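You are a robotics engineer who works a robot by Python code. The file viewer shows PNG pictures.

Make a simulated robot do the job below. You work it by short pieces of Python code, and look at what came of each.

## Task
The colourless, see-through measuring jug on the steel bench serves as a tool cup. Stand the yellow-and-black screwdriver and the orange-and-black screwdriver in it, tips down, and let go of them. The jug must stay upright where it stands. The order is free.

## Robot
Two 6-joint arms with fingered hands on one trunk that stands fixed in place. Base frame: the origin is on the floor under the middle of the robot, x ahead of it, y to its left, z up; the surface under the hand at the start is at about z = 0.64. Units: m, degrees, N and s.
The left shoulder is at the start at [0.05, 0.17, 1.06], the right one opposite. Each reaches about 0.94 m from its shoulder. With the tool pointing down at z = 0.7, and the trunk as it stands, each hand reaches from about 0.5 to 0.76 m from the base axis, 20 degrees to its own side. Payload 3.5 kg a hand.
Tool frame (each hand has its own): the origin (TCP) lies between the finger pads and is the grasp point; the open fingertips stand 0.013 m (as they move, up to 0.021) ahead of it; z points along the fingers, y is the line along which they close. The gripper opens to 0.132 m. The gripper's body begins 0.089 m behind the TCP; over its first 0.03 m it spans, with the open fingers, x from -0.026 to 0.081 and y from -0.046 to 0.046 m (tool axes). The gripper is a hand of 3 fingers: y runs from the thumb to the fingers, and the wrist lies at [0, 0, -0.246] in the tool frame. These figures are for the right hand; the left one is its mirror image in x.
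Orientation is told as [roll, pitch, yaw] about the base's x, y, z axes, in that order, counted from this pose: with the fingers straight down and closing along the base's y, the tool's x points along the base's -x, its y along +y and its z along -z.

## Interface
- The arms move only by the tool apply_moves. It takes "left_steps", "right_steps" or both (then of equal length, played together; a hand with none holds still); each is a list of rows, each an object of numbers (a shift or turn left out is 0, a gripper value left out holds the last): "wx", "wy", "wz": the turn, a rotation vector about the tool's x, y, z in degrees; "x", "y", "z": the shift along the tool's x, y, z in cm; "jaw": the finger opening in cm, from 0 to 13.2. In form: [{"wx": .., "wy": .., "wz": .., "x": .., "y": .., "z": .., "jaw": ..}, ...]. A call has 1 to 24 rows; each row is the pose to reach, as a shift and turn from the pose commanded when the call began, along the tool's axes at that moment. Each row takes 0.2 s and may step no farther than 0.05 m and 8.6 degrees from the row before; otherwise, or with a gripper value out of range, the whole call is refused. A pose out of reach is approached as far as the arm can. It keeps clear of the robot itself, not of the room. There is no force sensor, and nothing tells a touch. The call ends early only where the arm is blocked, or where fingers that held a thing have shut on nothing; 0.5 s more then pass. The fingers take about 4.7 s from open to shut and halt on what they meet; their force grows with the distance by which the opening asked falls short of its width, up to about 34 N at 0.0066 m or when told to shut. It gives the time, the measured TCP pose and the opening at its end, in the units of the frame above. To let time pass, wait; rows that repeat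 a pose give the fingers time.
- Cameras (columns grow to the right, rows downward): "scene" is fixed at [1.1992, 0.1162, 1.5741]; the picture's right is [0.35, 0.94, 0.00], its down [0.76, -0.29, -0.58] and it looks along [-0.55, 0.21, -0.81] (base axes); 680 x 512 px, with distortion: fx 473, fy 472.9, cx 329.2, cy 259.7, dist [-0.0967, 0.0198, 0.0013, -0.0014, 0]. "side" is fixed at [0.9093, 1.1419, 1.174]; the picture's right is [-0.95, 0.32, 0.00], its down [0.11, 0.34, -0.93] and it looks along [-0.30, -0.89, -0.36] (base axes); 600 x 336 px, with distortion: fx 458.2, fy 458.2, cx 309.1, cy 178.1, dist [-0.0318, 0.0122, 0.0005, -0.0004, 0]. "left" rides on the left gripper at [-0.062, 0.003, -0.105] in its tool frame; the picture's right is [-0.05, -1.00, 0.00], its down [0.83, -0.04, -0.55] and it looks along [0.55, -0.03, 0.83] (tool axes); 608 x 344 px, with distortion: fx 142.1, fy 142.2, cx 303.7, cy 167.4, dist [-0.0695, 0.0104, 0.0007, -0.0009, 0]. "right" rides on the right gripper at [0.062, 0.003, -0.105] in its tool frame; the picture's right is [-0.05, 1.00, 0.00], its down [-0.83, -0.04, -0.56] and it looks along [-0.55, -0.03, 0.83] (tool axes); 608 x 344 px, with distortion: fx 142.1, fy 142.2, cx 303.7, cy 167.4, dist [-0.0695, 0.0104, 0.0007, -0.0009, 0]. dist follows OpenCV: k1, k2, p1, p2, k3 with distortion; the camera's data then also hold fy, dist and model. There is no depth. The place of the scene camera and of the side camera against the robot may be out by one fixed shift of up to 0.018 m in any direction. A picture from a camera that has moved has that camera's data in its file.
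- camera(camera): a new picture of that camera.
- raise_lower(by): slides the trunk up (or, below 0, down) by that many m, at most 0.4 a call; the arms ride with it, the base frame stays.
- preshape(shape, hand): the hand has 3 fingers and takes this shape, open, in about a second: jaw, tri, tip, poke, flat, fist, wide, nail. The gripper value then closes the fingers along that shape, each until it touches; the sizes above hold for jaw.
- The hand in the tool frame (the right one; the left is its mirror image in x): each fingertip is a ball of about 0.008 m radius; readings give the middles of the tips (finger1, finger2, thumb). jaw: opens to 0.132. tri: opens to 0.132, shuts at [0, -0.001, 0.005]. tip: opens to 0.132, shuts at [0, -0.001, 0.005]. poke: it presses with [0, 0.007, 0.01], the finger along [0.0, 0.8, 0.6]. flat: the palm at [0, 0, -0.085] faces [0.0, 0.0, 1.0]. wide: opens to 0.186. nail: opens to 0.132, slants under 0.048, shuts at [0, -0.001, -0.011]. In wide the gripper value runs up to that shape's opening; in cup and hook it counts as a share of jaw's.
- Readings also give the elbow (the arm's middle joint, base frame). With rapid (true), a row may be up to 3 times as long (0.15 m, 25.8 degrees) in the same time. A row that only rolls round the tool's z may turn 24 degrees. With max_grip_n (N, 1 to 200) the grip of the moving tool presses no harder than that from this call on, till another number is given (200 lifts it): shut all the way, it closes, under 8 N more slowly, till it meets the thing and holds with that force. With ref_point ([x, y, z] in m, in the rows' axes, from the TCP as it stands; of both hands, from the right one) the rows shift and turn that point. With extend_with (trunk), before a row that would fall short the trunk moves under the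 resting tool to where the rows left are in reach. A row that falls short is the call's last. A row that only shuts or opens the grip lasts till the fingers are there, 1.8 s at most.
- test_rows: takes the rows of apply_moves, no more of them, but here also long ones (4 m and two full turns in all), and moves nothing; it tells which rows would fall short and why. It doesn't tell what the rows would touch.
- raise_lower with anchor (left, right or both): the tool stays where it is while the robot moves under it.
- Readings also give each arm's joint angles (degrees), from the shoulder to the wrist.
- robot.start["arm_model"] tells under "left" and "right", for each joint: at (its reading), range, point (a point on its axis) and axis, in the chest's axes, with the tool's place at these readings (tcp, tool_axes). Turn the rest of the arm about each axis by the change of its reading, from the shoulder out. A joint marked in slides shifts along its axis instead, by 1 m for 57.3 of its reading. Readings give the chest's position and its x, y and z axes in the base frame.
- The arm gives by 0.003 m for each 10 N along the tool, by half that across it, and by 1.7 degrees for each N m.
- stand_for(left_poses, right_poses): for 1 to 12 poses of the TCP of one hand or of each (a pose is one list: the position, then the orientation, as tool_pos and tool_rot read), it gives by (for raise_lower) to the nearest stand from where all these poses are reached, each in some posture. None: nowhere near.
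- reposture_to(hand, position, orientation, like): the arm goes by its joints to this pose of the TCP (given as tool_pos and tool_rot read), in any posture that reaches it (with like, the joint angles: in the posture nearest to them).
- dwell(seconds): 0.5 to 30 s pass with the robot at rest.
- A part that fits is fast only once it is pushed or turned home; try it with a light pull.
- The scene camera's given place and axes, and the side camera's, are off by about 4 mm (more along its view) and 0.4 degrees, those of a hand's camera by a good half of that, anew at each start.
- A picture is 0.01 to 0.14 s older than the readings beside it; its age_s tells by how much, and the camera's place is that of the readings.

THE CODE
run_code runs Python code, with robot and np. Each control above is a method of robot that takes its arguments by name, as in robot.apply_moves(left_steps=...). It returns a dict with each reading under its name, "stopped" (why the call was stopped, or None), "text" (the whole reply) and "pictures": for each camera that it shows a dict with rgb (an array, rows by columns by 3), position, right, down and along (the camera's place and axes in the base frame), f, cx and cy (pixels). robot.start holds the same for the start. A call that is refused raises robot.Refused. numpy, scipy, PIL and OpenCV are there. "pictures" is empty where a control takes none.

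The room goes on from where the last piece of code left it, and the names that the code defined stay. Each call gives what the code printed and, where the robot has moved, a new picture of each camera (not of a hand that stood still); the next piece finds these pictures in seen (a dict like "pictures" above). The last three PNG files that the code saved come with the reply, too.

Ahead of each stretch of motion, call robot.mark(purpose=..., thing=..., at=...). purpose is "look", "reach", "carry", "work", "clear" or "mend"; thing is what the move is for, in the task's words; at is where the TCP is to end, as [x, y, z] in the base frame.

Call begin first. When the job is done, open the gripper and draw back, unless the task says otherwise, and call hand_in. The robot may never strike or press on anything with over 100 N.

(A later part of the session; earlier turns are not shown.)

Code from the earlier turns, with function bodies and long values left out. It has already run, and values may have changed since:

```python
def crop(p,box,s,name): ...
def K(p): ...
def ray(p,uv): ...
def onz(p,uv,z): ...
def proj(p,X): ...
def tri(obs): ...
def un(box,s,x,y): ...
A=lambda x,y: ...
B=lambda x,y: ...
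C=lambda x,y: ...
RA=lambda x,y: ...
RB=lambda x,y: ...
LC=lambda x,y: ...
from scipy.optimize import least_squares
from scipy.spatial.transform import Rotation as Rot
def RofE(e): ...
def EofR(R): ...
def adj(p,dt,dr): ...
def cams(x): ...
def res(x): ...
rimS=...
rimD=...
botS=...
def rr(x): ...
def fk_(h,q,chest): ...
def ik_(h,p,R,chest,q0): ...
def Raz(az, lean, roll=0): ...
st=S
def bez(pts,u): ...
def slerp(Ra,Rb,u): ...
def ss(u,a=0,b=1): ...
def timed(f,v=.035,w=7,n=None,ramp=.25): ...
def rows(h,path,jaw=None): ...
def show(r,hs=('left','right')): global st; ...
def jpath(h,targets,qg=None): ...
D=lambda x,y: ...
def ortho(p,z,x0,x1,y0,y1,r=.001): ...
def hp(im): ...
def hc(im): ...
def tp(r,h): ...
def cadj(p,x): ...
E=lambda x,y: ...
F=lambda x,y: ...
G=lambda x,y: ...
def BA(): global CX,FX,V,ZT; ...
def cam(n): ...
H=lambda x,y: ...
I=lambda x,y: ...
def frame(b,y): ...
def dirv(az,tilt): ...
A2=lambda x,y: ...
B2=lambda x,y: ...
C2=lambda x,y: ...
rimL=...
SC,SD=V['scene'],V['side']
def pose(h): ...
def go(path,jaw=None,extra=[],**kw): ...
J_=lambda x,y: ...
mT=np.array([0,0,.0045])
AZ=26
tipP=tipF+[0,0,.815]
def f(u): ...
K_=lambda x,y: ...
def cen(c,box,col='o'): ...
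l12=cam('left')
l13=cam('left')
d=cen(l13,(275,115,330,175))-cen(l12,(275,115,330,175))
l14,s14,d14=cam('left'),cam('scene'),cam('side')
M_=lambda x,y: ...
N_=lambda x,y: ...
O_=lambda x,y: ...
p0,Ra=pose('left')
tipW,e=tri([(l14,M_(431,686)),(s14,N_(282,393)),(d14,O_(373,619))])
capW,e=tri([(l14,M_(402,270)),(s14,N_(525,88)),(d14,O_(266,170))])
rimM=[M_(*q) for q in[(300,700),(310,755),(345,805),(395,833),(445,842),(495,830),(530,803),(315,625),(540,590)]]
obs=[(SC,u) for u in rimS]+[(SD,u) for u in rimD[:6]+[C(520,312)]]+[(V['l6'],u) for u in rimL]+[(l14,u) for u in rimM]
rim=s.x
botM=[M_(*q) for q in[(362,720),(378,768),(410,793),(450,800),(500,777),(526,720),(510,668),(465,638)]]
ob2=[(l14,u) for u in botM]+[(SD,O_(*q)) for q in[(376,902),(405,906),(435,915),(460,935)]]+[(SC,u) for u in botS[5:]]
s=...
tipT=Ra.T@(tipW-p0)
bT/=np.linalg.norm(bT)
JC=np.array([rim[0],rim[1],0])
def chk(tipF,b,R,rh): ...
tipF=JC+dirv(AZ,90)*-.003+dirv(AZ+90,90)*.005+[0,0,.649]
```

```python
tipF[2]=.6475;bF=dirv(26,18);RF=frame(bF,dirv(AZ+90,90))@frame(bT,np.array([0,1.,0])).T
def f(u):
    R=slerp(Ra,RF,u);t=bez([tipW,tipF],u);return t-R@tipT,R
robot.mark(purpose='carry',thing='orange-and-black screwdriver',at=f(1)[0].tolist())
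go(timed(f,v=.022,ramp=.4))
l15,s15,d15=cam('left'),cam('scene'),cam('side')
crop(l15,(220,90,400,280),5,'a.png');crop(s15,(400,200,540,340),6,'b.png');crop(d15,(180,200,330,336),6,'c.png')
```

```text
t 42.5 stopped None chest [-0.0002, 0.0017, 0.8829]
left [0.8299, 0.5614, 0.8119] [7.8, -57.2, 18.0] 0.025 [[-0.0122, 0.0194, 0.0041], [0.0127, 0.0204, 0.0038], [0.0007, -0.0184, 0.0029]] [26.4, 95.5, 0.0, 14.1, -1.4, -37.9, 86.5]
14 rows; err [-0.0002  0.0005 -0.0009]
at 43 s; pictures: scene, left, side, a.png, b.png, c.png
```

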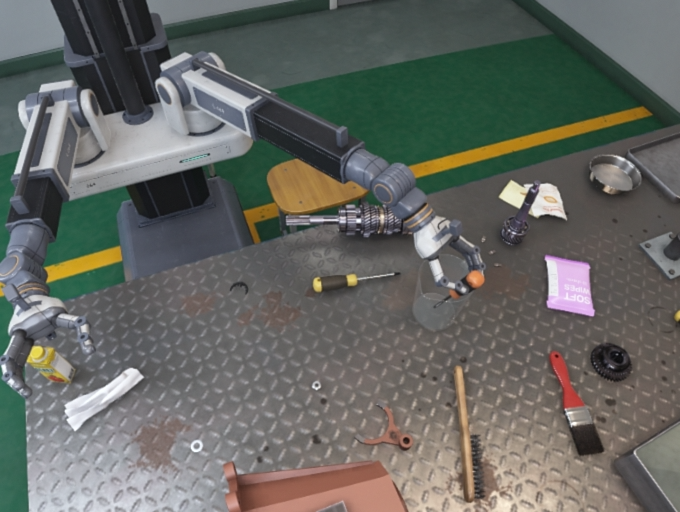

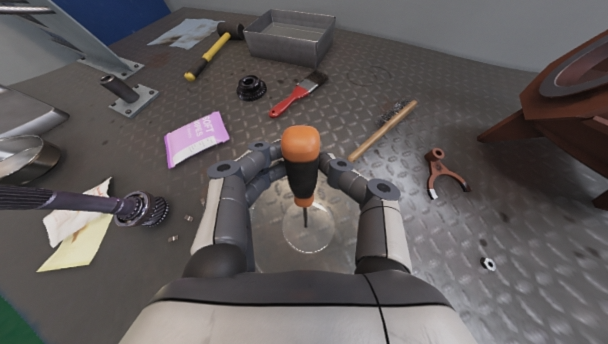

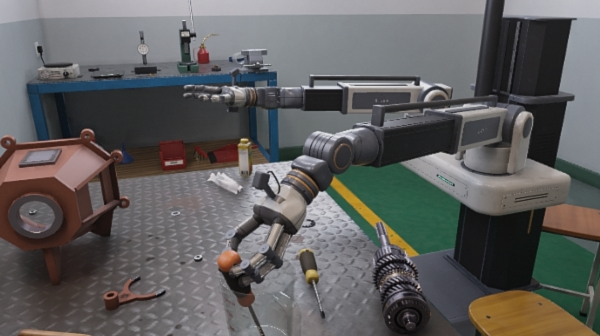

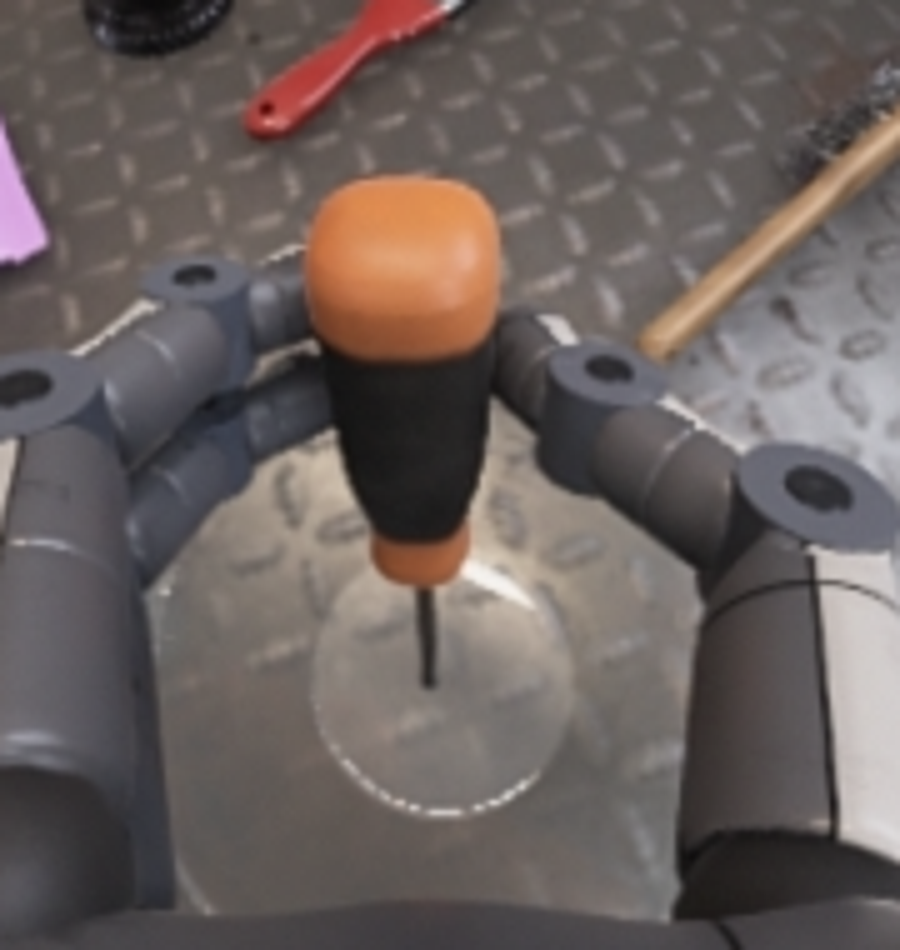

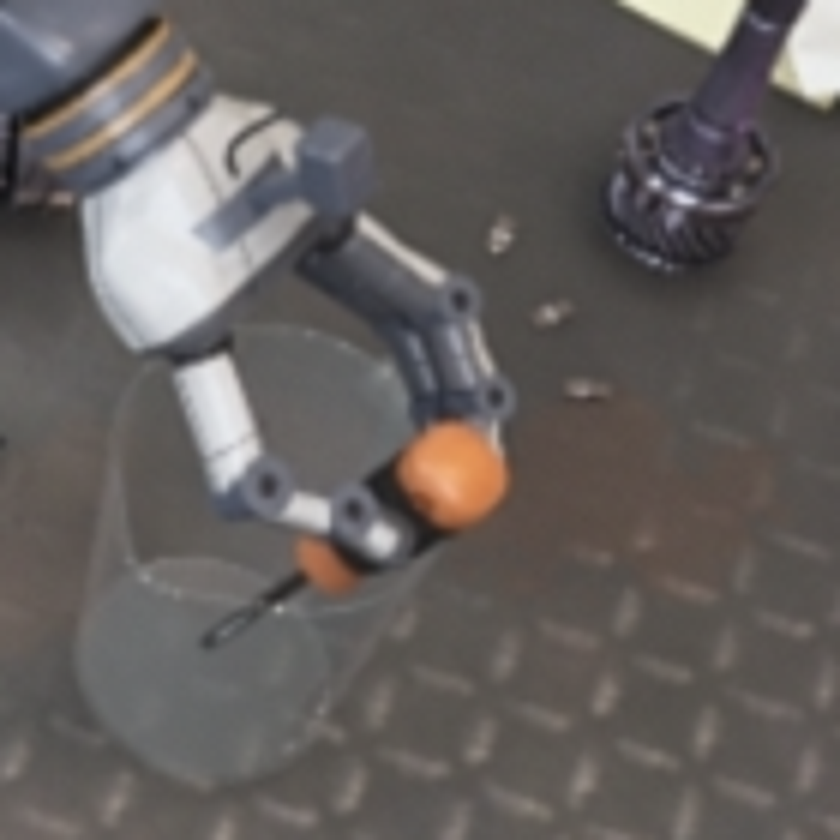

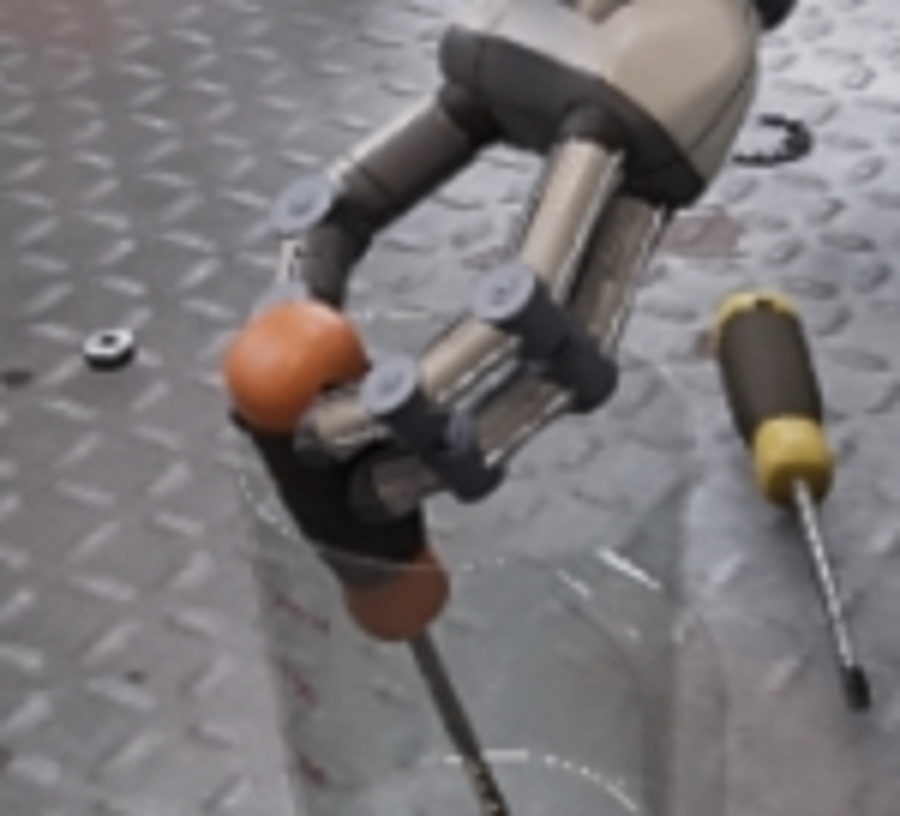

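```python
robot.mark(purpose='clear',thing='orange-and-black screwdriver',at=pose('left')[0].tolist())
show(robot.apply_moves(left_steps=[{'jaw':5.6}]),['left'])
l16,s16,d16=cam('left'),cam('scene'),cam('side')
crop(l16,(220,90,400,280),5,'a.png');crop(s16,(400,200,540,340),6,'b.png');crop(l12,(80,0,260,150),6,'c.png')
```

```text
t 43.9 stopped None chest [-0.0002, 0.0017, 0.8829]
left [0.83, 0.5615, 0.812] [7.8, -57.2, 18.0] 0.0543 [[-0.0123, 0.0351, 0.0051], [0.0117, 0.0345, 0.0059], [0.0002, -0.0368, 0.0035]] [26.4, 95.5, 0.0, 14.2, -1.4, -38.0, 86.5]
at 44 s; pictures: scene, left, side, a.png, b.png, c.png
```

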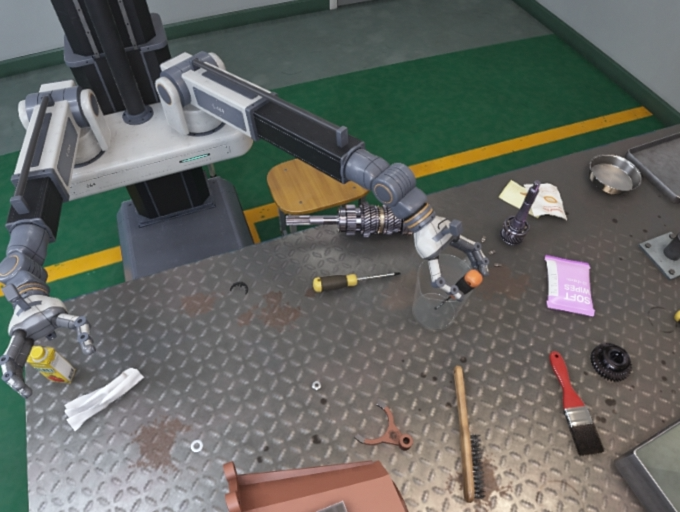

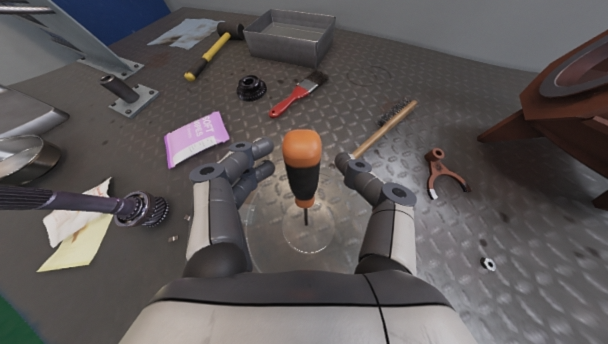

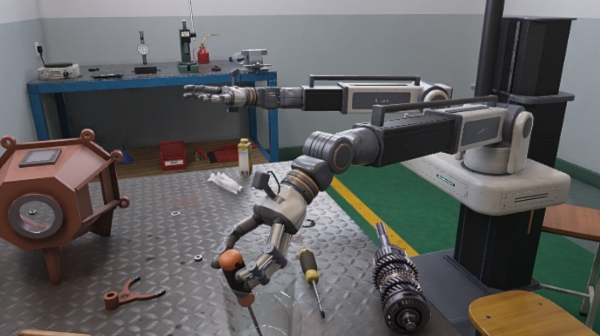

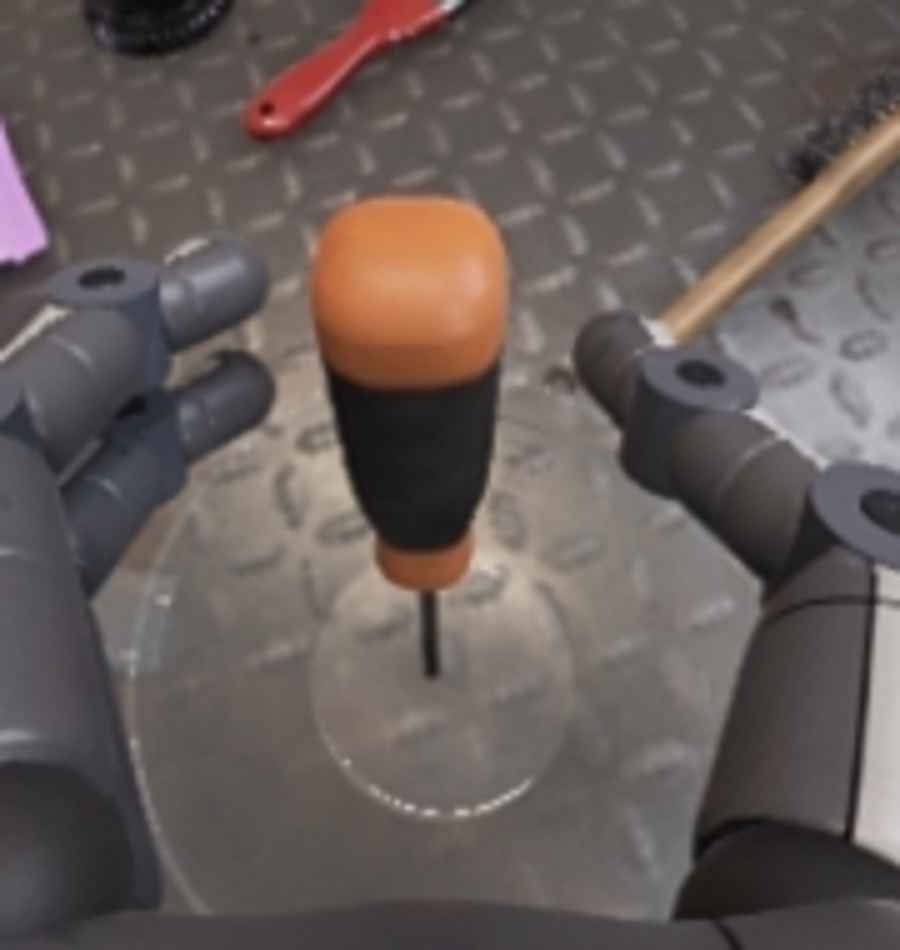

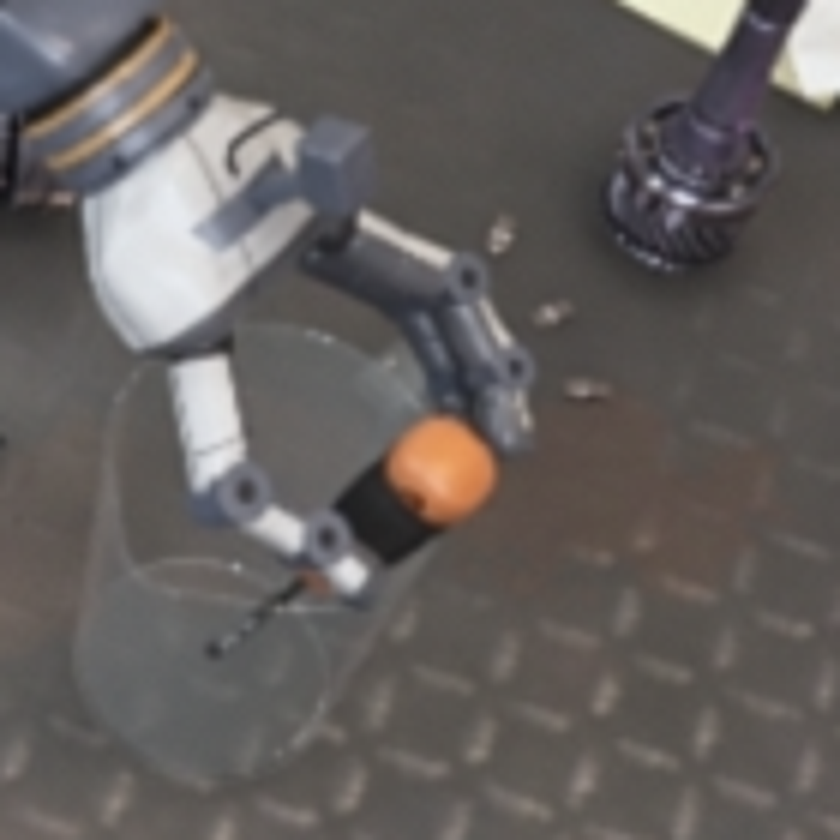

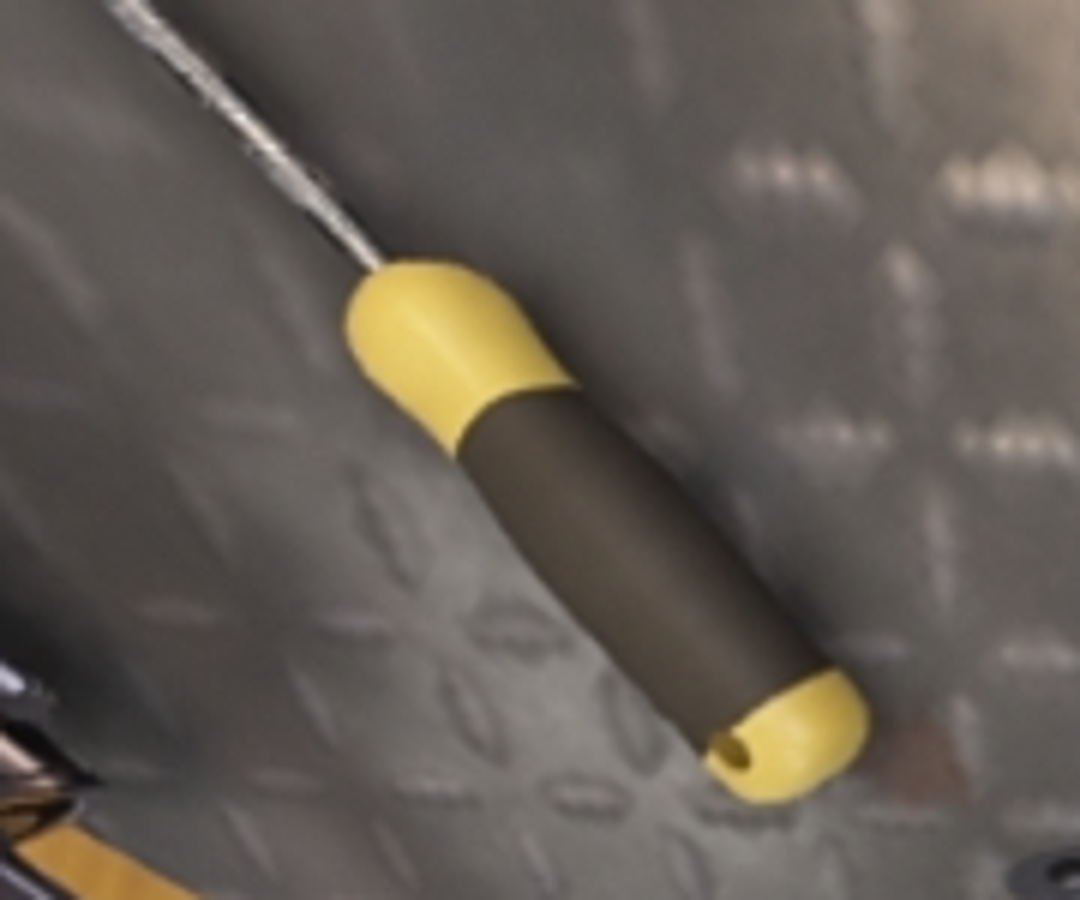

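```python
l17=cam('left');d=cen(l17,(275,115,330,175))-cen(l16,(275,115,330,175));print(d)
assert np.abs(d[:2]).max()<1.5
Q_=lambda x,y:un((80,0),6,x,y)
ycap=tri([(SC,A(140,323)),(V['right'],RA(155,232)),(V['left'],LC(745,150)),(l12,Q_(785,730)),(V['l6'],C2(530,912))]);print(ycap)
yt=FX['ytip'];ya=ycap[0]-yt;print(np.linalg.norm(ya));ya/=np.linalg.norm(ya);yaz=np.degrees(np.arctan2(ya[1],ya[0]));print(ya,yaz)
Rg=Raz(yaz,-10);pg=yt+ya*.18-Rg[:,2]*.0045;ppre=pg-Rg[:,2]*.055
p0,Ra=pose('left');pc=p0-Ra[:,2]*.07+[0,0,.012]
robot.mark(purpose='clear',thing='orange-and-black screwdriver',at=pc.tolist())
go(timed(lambda u:(bez([p0,pc],u),Ra),v=.022))
fj=jpath('left',[(ppre,Rg)],[10,92,0,10,-10,-90,-10])
path=timed(fj,w=7.8,ramp=.22)
def clr(p,R):
    pts=p+np.array([[x,y,z] for x in(-.028,.028) for y,z in((-.045,.013),(.045,.013),(-.07,-.03),(.07,-.03))]+[[-.081,0,-.089]])@R.T
    return min(max(np.linalg.norm((X-JC)[:2])-.075,X[2]-.787) for X in pts)
for p,R in path[::3]:print(p,round(clr(p,R),3))
if min(clr(*a) for a in path)>.03 and len(path)<=24 and min(a[0][2] for a in path)>.70:
    robot.mark(purpose='reach',thing='yellow-and-black screwdriver',at=ppre.tolist())
    go(path)
    l18=cam('left');crop(l18,(220,70,400,260),5,'a.png');s18=cam('scene');crop(s18,(400,200,540,340),6,'b.png')
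```

```text
[-0.0063 -0.0847  0.    ]
(array([0.6337, 0.3099, 0.6587]), [0.000912819812565651, 0.0012495502565649098, 0.0014060623646506738, 0.0013301401501374527, 0.0008362081066994753])
0.20303765515654632
[-0.1586 -0.985   0.0676] -99.14833387072703
t 45.5 stopped None chest [-0.0003, 0.0016, 0.8829]
left [0.7755, 0.5343, 0.862] [7.8, -57.2, 18.0] 0.0548 [[-0.0112, 0.0358, 0.0046], [0.0117, 0.0345, 0.0059], [0.0002, -0.0368, 0.0035]] [26.3, 100.6, 0.0, 11.2, -1.4, -43.1, 86.5]
5 rows; err [-0.002   0.0002  0.0001]
joints
[ 26.3489 100.3683   0.      11.1105  -1.1612 -42.8289  86.321 ]
[ 10.7016  97.2332   0.       9.934   -9.4171 -93.7605 -20.7489]
[0.7763 0.5329 0.8607] 0.039
[0.7721 0.5132 0.8418] 0.016
[0.7592 0.4757 0.8081] 0.014
[0.7397 0.4381 0.7778] -0.007
[0.7148 0.4022 0.7528] 0.021
[0.6854 0.3684 0.7334] 0.064
[0.6539 0.338  0.7204] 0.114
[0.6368 0.3233 0.7159] 0.142
at 46 s; pictures: scene, left, side
```

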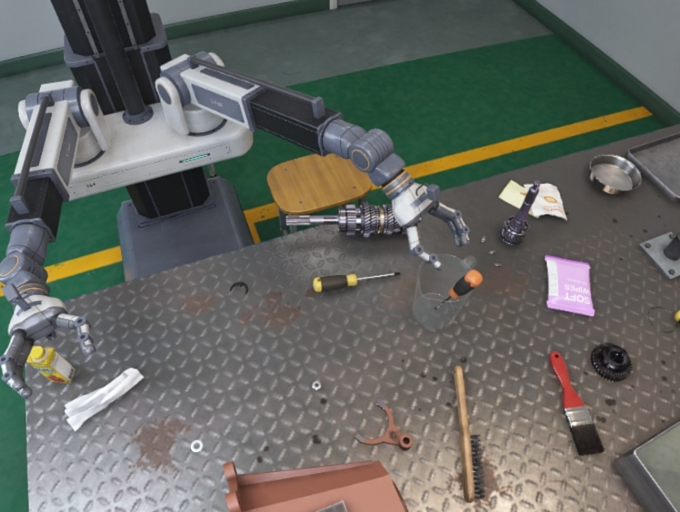

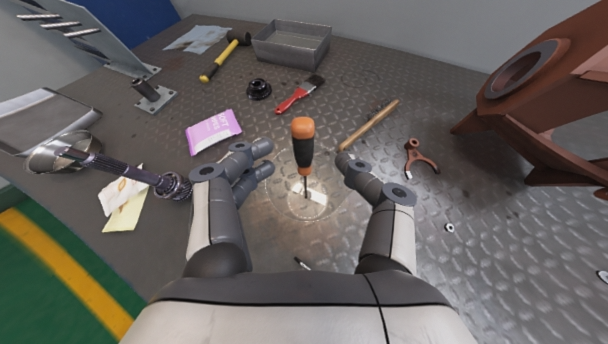

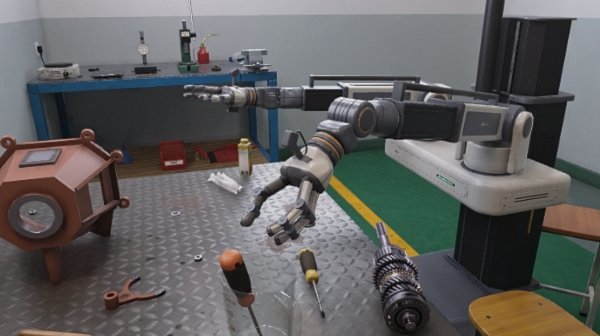

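```python
p0,Ra=pose('left')
path=timed(lambda u:(bez([p0,[.65,.36,.87],ppre],u),slerp(Ra,Rg,u)),w=7.8,ramp=.22)
print(len(path),[round(clr(*a),3) for a in path])
if min(clr(*a) for a in path)>.03 and len(path)<=24:
    robot.mark(purpose='reach',thing='yellow-and-black screwdriver',at=ppre.tolist())
    go(path)
    l18=cam('left');crop(l18,(220,70,400,260),5,'a.png');s18=cam('scene');crop(s18,(400,200,540,340),6,'b.png')
```

```text
22 [np.float64(0.041), np.float64(0.04), np.float64(0.039), np.float64(0.037), np.float64(0.034), np.float64(0.051), np.float64(0.055), np.float64(0.053), np.float64(0.05), np.float64(0.045), np.float64(0.057), np.float64(0.068), np.float64(0.069), np.float64(0.079), np.float64(0.089), np.float64(0.101), np.float64(0.113), np.float64(0.124), np.float64(0.133), np.float64(0.139), np.float64(0.143), np.float64(0.144)]
t 50.3 stopped None chest [-0.0003, 0.0015, 0.8829]
left [0.6357, 0.3206, 0.7159] [-0.2, 9.9, -99.2] 0.0548 [[-0.0112, 0.0358, 0.0046], [0.0119, 0.0352, 0.0052], [0.0002, -0.0368, 0.0035]] [10.7, 97.4, 0.0, 10.0, -9.4, -94.1, -20.8]
22 rows; err [ 0.     -0.0018  0.0002]
at 50 s; pictures: scene, left, side, a.png, b.png
```

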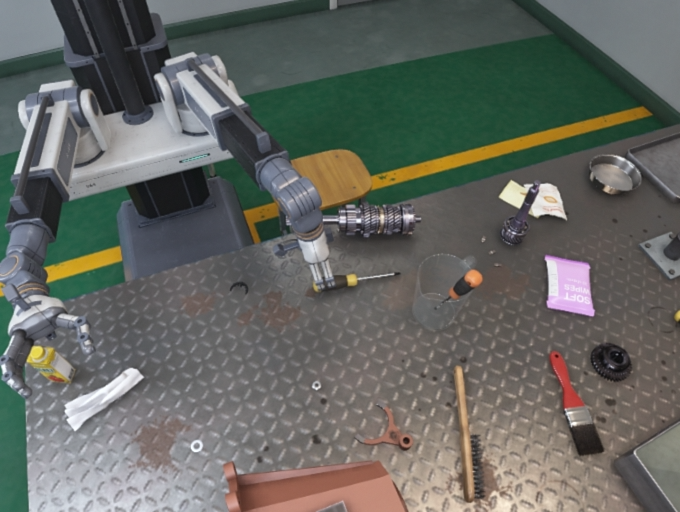

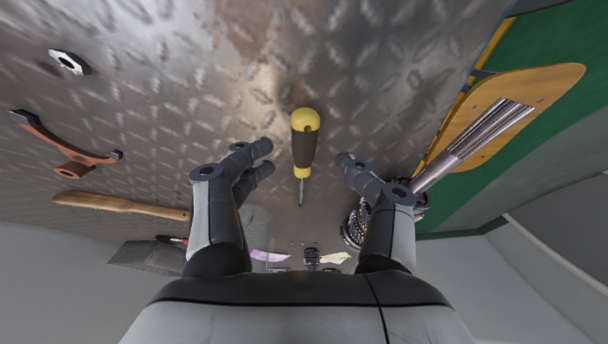

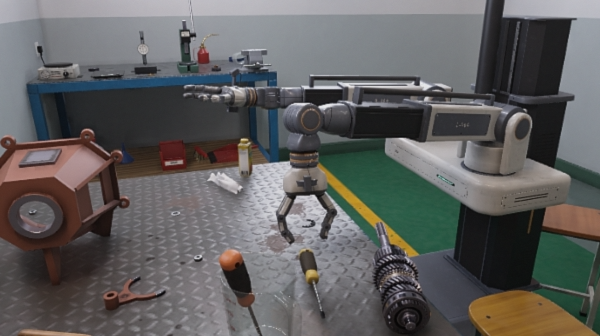

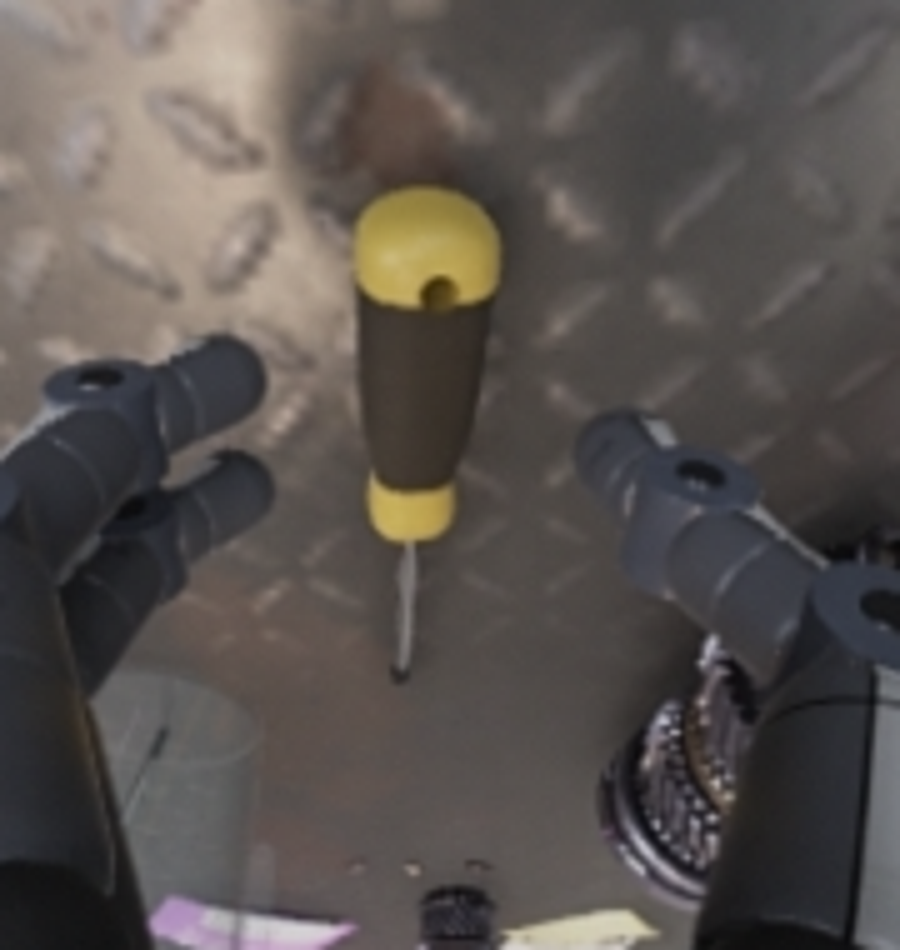

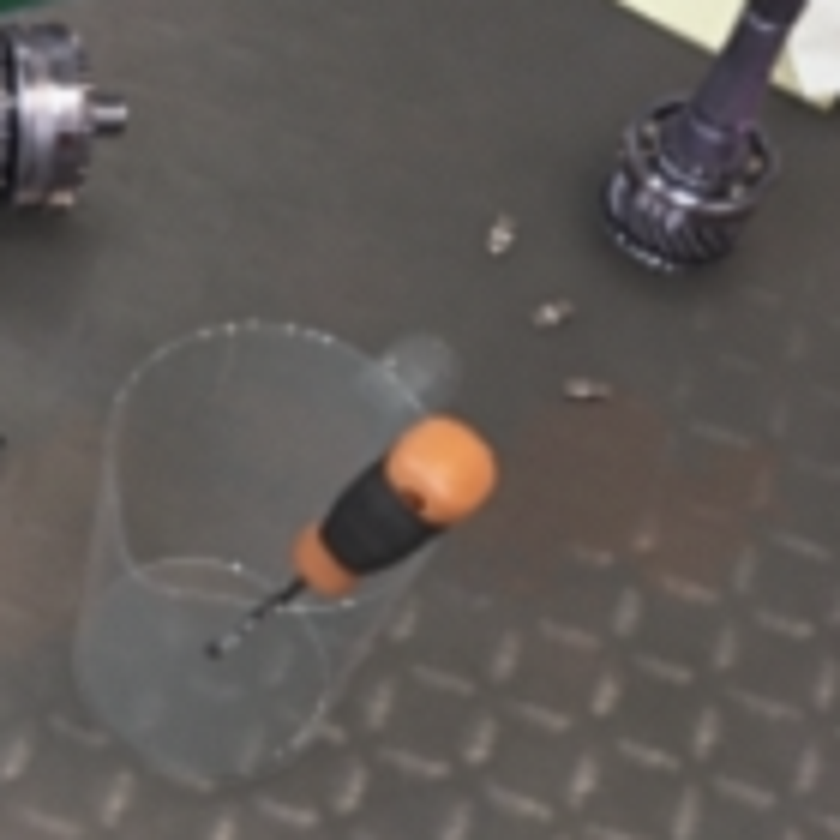

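```python
yc=onz(l18,D(428,252),.6587);ytp=onz(l18,D(400,678),.645);print(yc,ycap[0],ytp,yt,onz(l18,D(437,293),.672))
print('w',np.linalg.norm(onz(l18,D(355,255),.6587)-onz(l18,D(501,255),.6587)))
yc=(yc+ycap[0])/2;ya=(yc-yt)/np.linalg.norm(yc-yt);yaz=np.degrees(np.arctan2(ya[1],ya[0]))
mid=yc-ya*.024;mid[2]=.6572;Rg=Raz(yaz,-10);pg=mid-Rg[:,2]*.0045;print(pg,yaz)
assert np.linalg.norm(yc-ycap[0])<.003
p0,Ra=pose('left')
path=timed(lambda u:(bez([p0,pg],u),slerp(Ra,Rg,u)),v=.014)
robot.mark(purpose='reach',thing='yellow-and-black screwdriver',at=pg.tolist())
go(path,np.linspace(5.5,4.8,len(path)))
crop(cam('left'),(220,70,400,260),5,'a.png')
if st['stopped'] is None and np.linalg.norm(tp(st,'left')[0]-pg)<.003:
    show(robot.apply_moves(left_steps=[{'jaw':0}],max_grip_n=32),['left'])
    l19=cam('left');crop(l19,(220,70,400,260),5,'b.png')
d19=cam('side');crop(d19,(255,225,365,330),8,'c.png')
```

```text
[0.633  0.3103 0.6587] [0.6337 0.3099 0.6587] [0.6654 0.5072 0.645 ] [0.6659 0.5099 0.645 ] [0.6315 0.3136 0.672 ]
w 0.03293897876395172
[0.6371 0.333  0.6616] -99.2498654072922
t 51.9 stopped None chest [-0.0002, 0.0015, 0.8829]
left [0.6379, 0.3343, 0.6616] [-0.2, 9.9, -99.1] 0.0487 [[-0.0121, 0.0322, 0.0042], [0.0129, 0.0318, 0.0049], [-0.0003, -0.0329, 0.0035]] [11.8, 92.2, 0.0, 10.0, -9.3, -88.8, -21.0]
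6 rows; err [ 0.0008  0.0013 -0.    ]
t 53.5 stopped None chest [-0.0002, 0.0015, 0.8829]
left [0.6379, 0.3343, 0.6615] [-0.2, 9.9, -99.1] 0.0297 [[-0.0124, 0.0207, 0.0048], [0.012, 0.0211, 0.0051], [-0.0005, -0.0221, 0.0029]] [11.8, 92.2, 0.0, 10.0, -9.3, -88.8, -21.0]
at 54 s; pictures: scene, left, side, a.png, b.png, c.png
```

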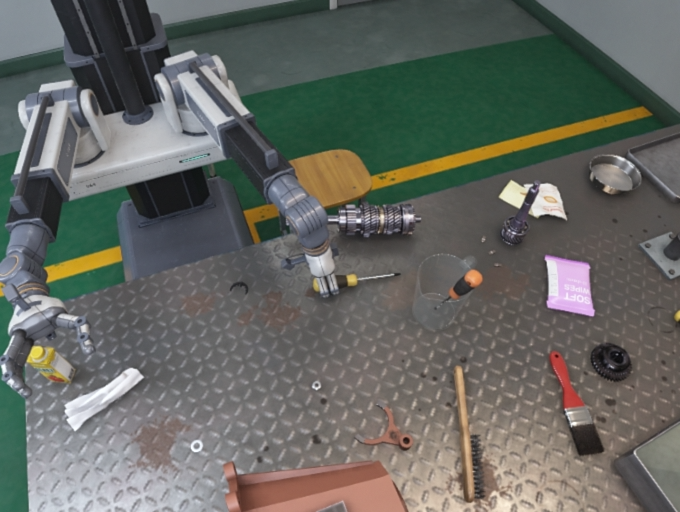

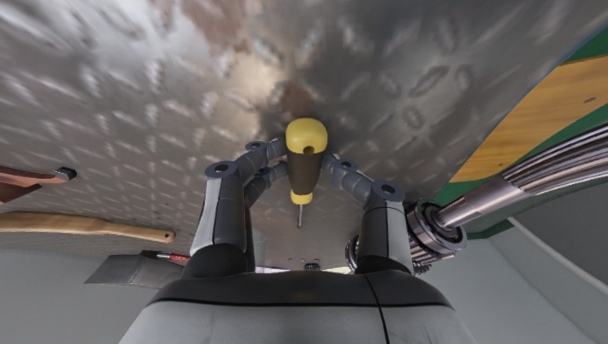

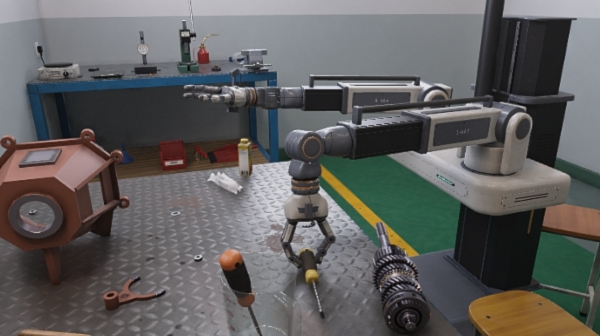

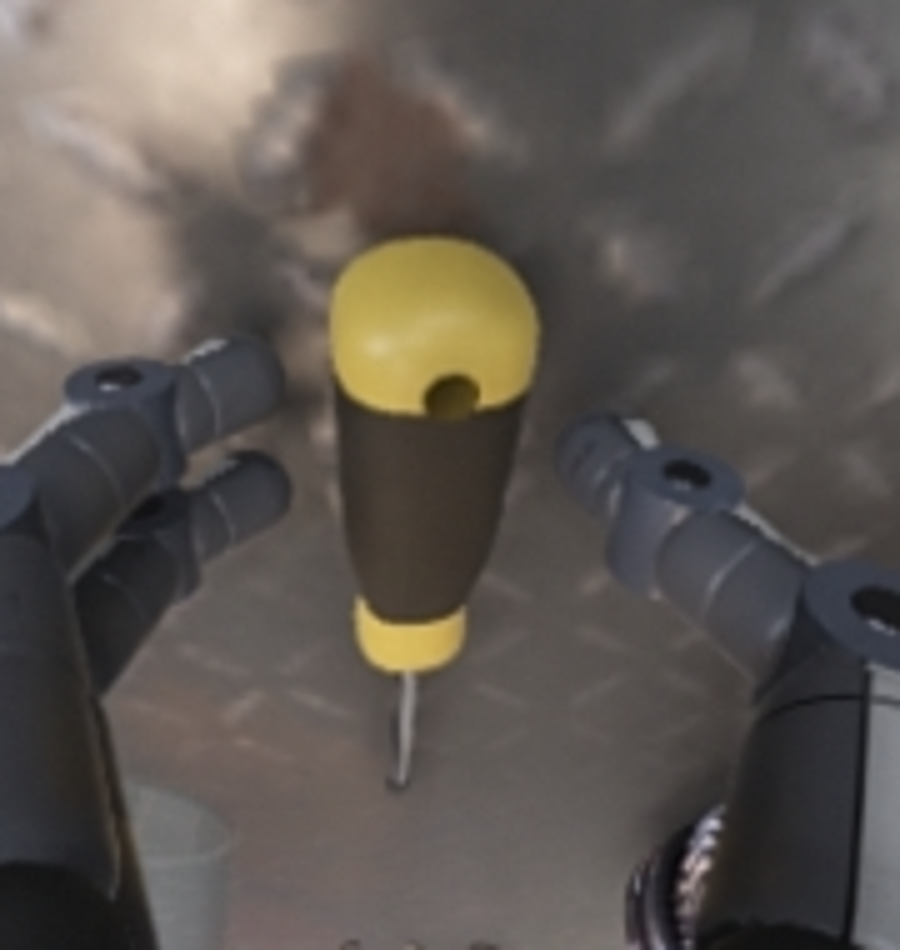

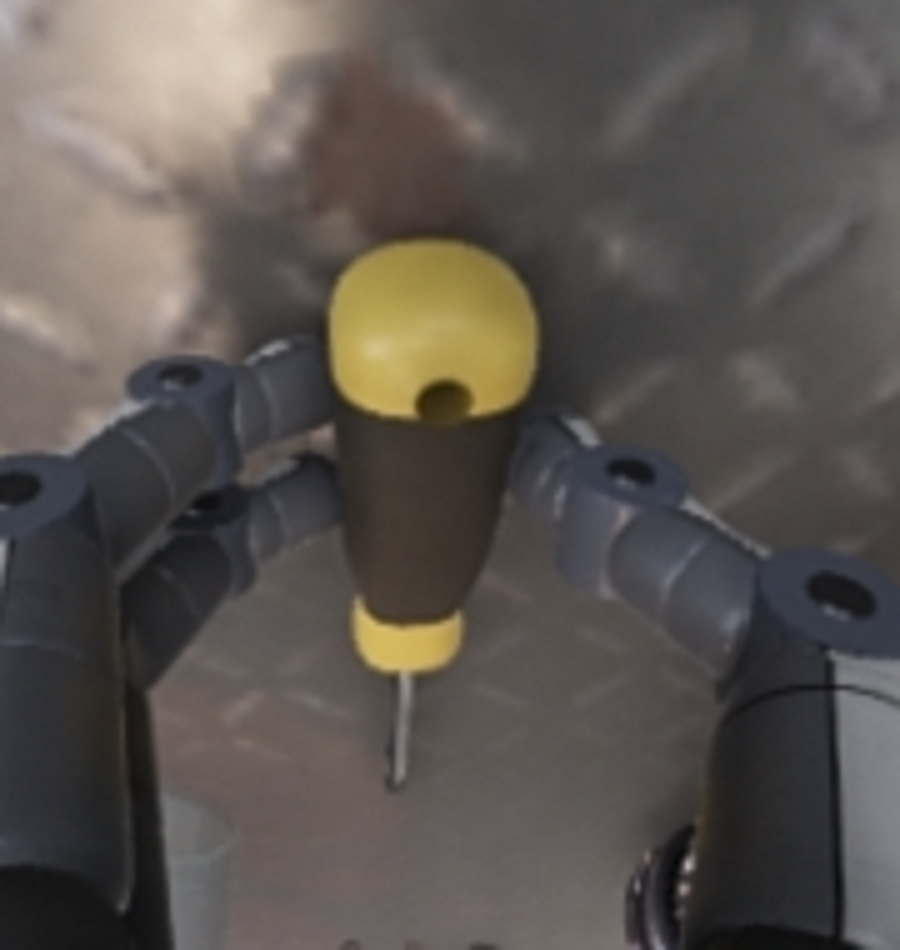

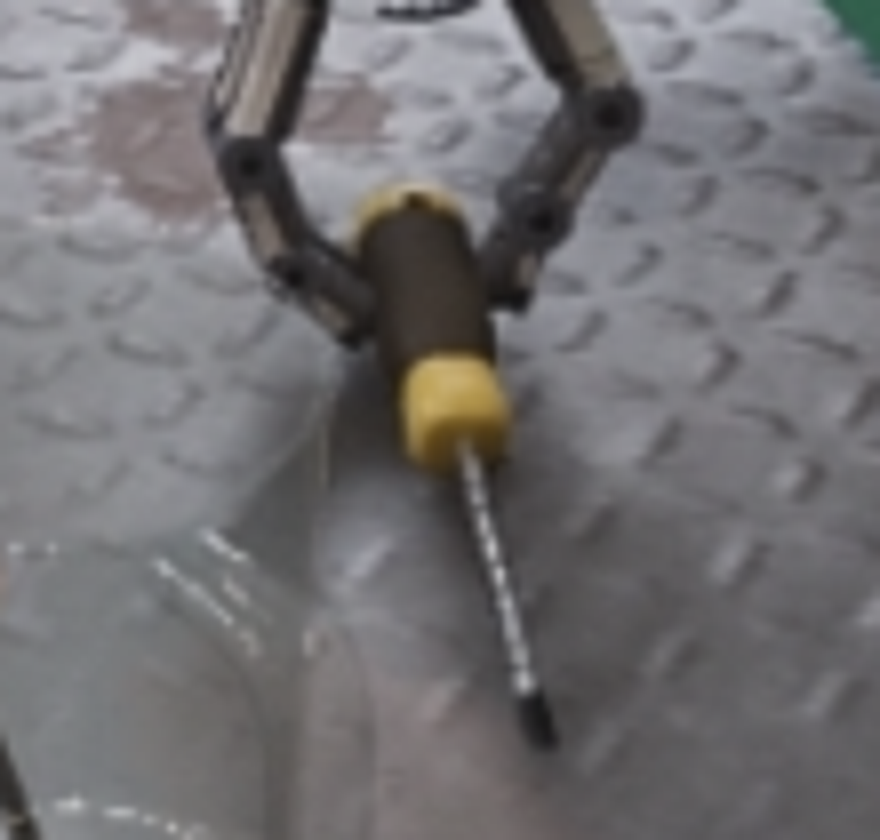

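```python
oT,e=tri([(l16,M_(432,677)),(s16,N_(210,654)),(l18,D(165,730))]);print(oT,e)
oC,e=tri([(l16,M_(411,293)),(s16,N_(441,471)),(d16,(231,260))]);print(oC,e)
ob_=(oC-oT)/np.linalg.norm(oC-oT);ax=oT+ob_*(rim[2]-oT[2])/ob_[2];print('lean',np.degrees(np.arccos(ob_[2])),'r at rim',np.linalg.norm((ax-JC)[:2]))
p0,Ra=pose('left')
tipW,e=tri([(l19,D(394,787)),(d19,un((255,225),8,546,748)),(SC,A(553,268))]);print(tipW,e)
capW=onz(l19,D(433,332),.659)
tipT=Ra.T@(tipW-p0);bT=Ra.T@(capW-tipW);bT/=np.linalg.norm(bT);print(tipT,bT)
TAZ=-5
RF=frame(dirv(185,3),dirv(TAZ+90,90))@frame(bT,np.array([0,1.,0])).T;tipP=np.array([.772,.527,.815])
def f(u):
    R=slerp(Ra,RF,.5*u+.5*ss(u));t=bez([tipW,tipW+[-.005,-.01,.15],tipP+[-.09,-.01,.05],tipP],u);return t-R@tipT,R
path=timed(f,v=.035,w=7.5,ramp=.25);q=st['left_joint angles'];print(len(path))
for p,R in path[::2]: q=ik_('left',p,R,.8825,q);t=p+R@tipT;print(p,t,round(np.linalg.norm((t-JC)[:2]),3),round(clr(p,R),3),q.round(1))
print(robot.test_rows(left_steps=rows('left',path))['text'])
```

```text
[0.7849 0.5418 0.6459] [0.0003494390481259009, 0.00021566445118432716, 0.00034553863591814854]
[0.8321 0.5641 0.8291] [0.0005958763348667711, 0.00042779172867888016, 0.00045876356364745087]
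lean 15.902920792899513 r at rim 0.039482033275697444
[0.6667 0.509  0.643 ] [0.0016168902993282698, 0.0010544465577126193, 0.0016831845644960698]
[0.1719 0.0009 0.049 ] [-0.9684 -0.0081 -0.2493]
23
[0.638  0.3334 0.6646] [0.6666 0.5088 0.6455] 0.124 0.133 [ 11.8  92.3   0.    9.9  -9.1 -88.8 -20.8]
[0.6425 0.3322 0.6885] [0.6661 0.5078 0.6643] 0.125 0.129 [ 12.4  94.7   0.   10.1  -7.  -90.3 -19.7]
[0.6543 0.3321 0.7355] [0.6661 0.5064 0.698 ] 0.125 0.119 [ 14.2  99.2   0.   10.5  -1.9 -92.5 -16.5]
[0.6743 0.3386 0.8001] [0.6682 0.5062 0.7382] 0.123 0.095 [ 17.7 104.7   0.   11.4   7.1 -93.8 -10.2]
[0.6943 0.3544 0.8607] [0.6728 0.5073 0.7707] 0.119 0.08 [ 22.1 108.8   0.   12.3  17.  -92.5  -2.6]
[0.7102 0.3775 0.9116] [0.6796 0.5093 0.7948] 0.111 0.117 [ 26.5 111.2   0.   12.8  26.4 -89.2   4.9]
[0.7217 0.4063 0.9531] [0.6889 0.512  0.8126] 0.102 0.124 [ 30.8 112.3   0.   12.9  35.2 -84.   12. ]
[0.7292 0.439  0.9841] [0.7015 0.5152 0.8248] 0.089 0.155 [ 34.6 112.2   0.   12.7  43.1 -77.1  18.5]
[0.7349 0.4735 1.0027] [0.7189 0.519  0.8306] 0.071 0.176 [ 37.5 110.8   0.   12.2  50.3 -68.7  24.2]
[0.7422 0.5035 1.0059] [0.7412 0.5229 0.8282] 0.048 0.184 [ 39.  108.3   0.   11.6  56.1 -59.7  28.3]
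[0.7521 0.5212 0.9986] [0.7621 0.5258 0.8202] 0.028 0.18 [ 39.1 105.9   0.   11.5  59.8 -53.3  29.9]
[0.7582 0.5271 0.9932] [0.772 0.527 0.815] 0.019 0.176 [ 38.9 104.8   0.   11.5  61.2 -50.8  30.1]
every row is in reach
left fingertips at the last pose, as now bent (base frame): [[0.767, 0.547, 1.004], [0.762, 0.547, 0.981], [0.759, 0.504, 0.993]]
at 54 s; pictures: scene, side
```

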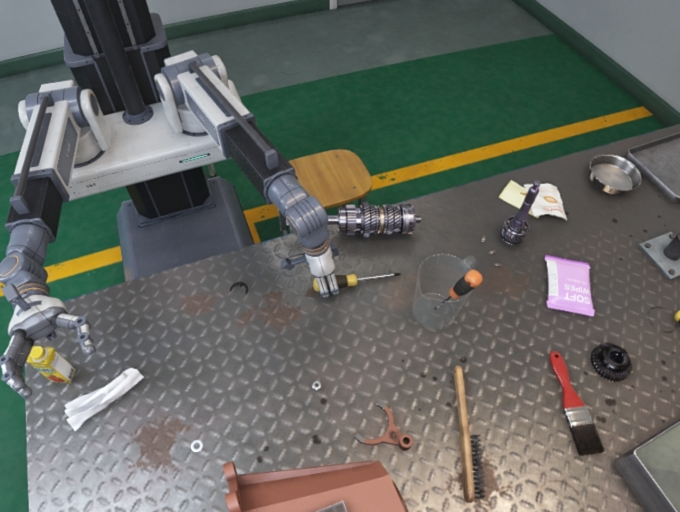

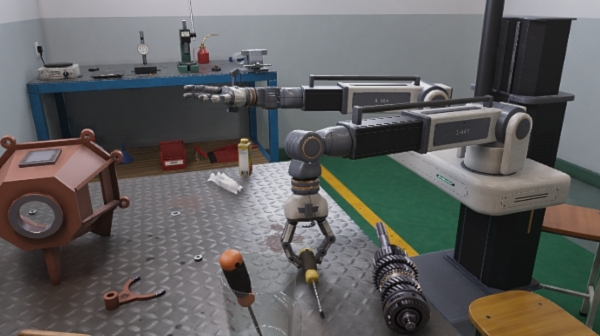

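```python
robot.mark(purpose='carry',thing='yellow-and-black screwdriver',at=f(1)[0].tolist())
go(path)
l20,s20,d20=cam('left'),cam('scene'),cam('side')
crop(l20,(220,90,400,280),5,'a.png');crop(s20,(390,170,550,340),5,'b.png');crop(d20,(170,100,330,336),4,'c.png')
```

```text
t 58.6 stopped None chest [-0.0003, 0.0018, 0.8829]
left [0.7577, 0.5259, 0.9936] [0.0, -78.6, -5.0] 0.0294 [[-0.0124, 0.0207, 0.0048], [0.012, 0.0211, 0.0051], [-0.0005, -0.0221, 0.0029]] [38.9, 105.0, 0.0, 11.5, 61.3, -50.8, 30.2]
23 rows; err [-0.0005 -0.0012  0.0004]
at 59 s; pictures: scene, left, side, a.png, b.png, c.png
```

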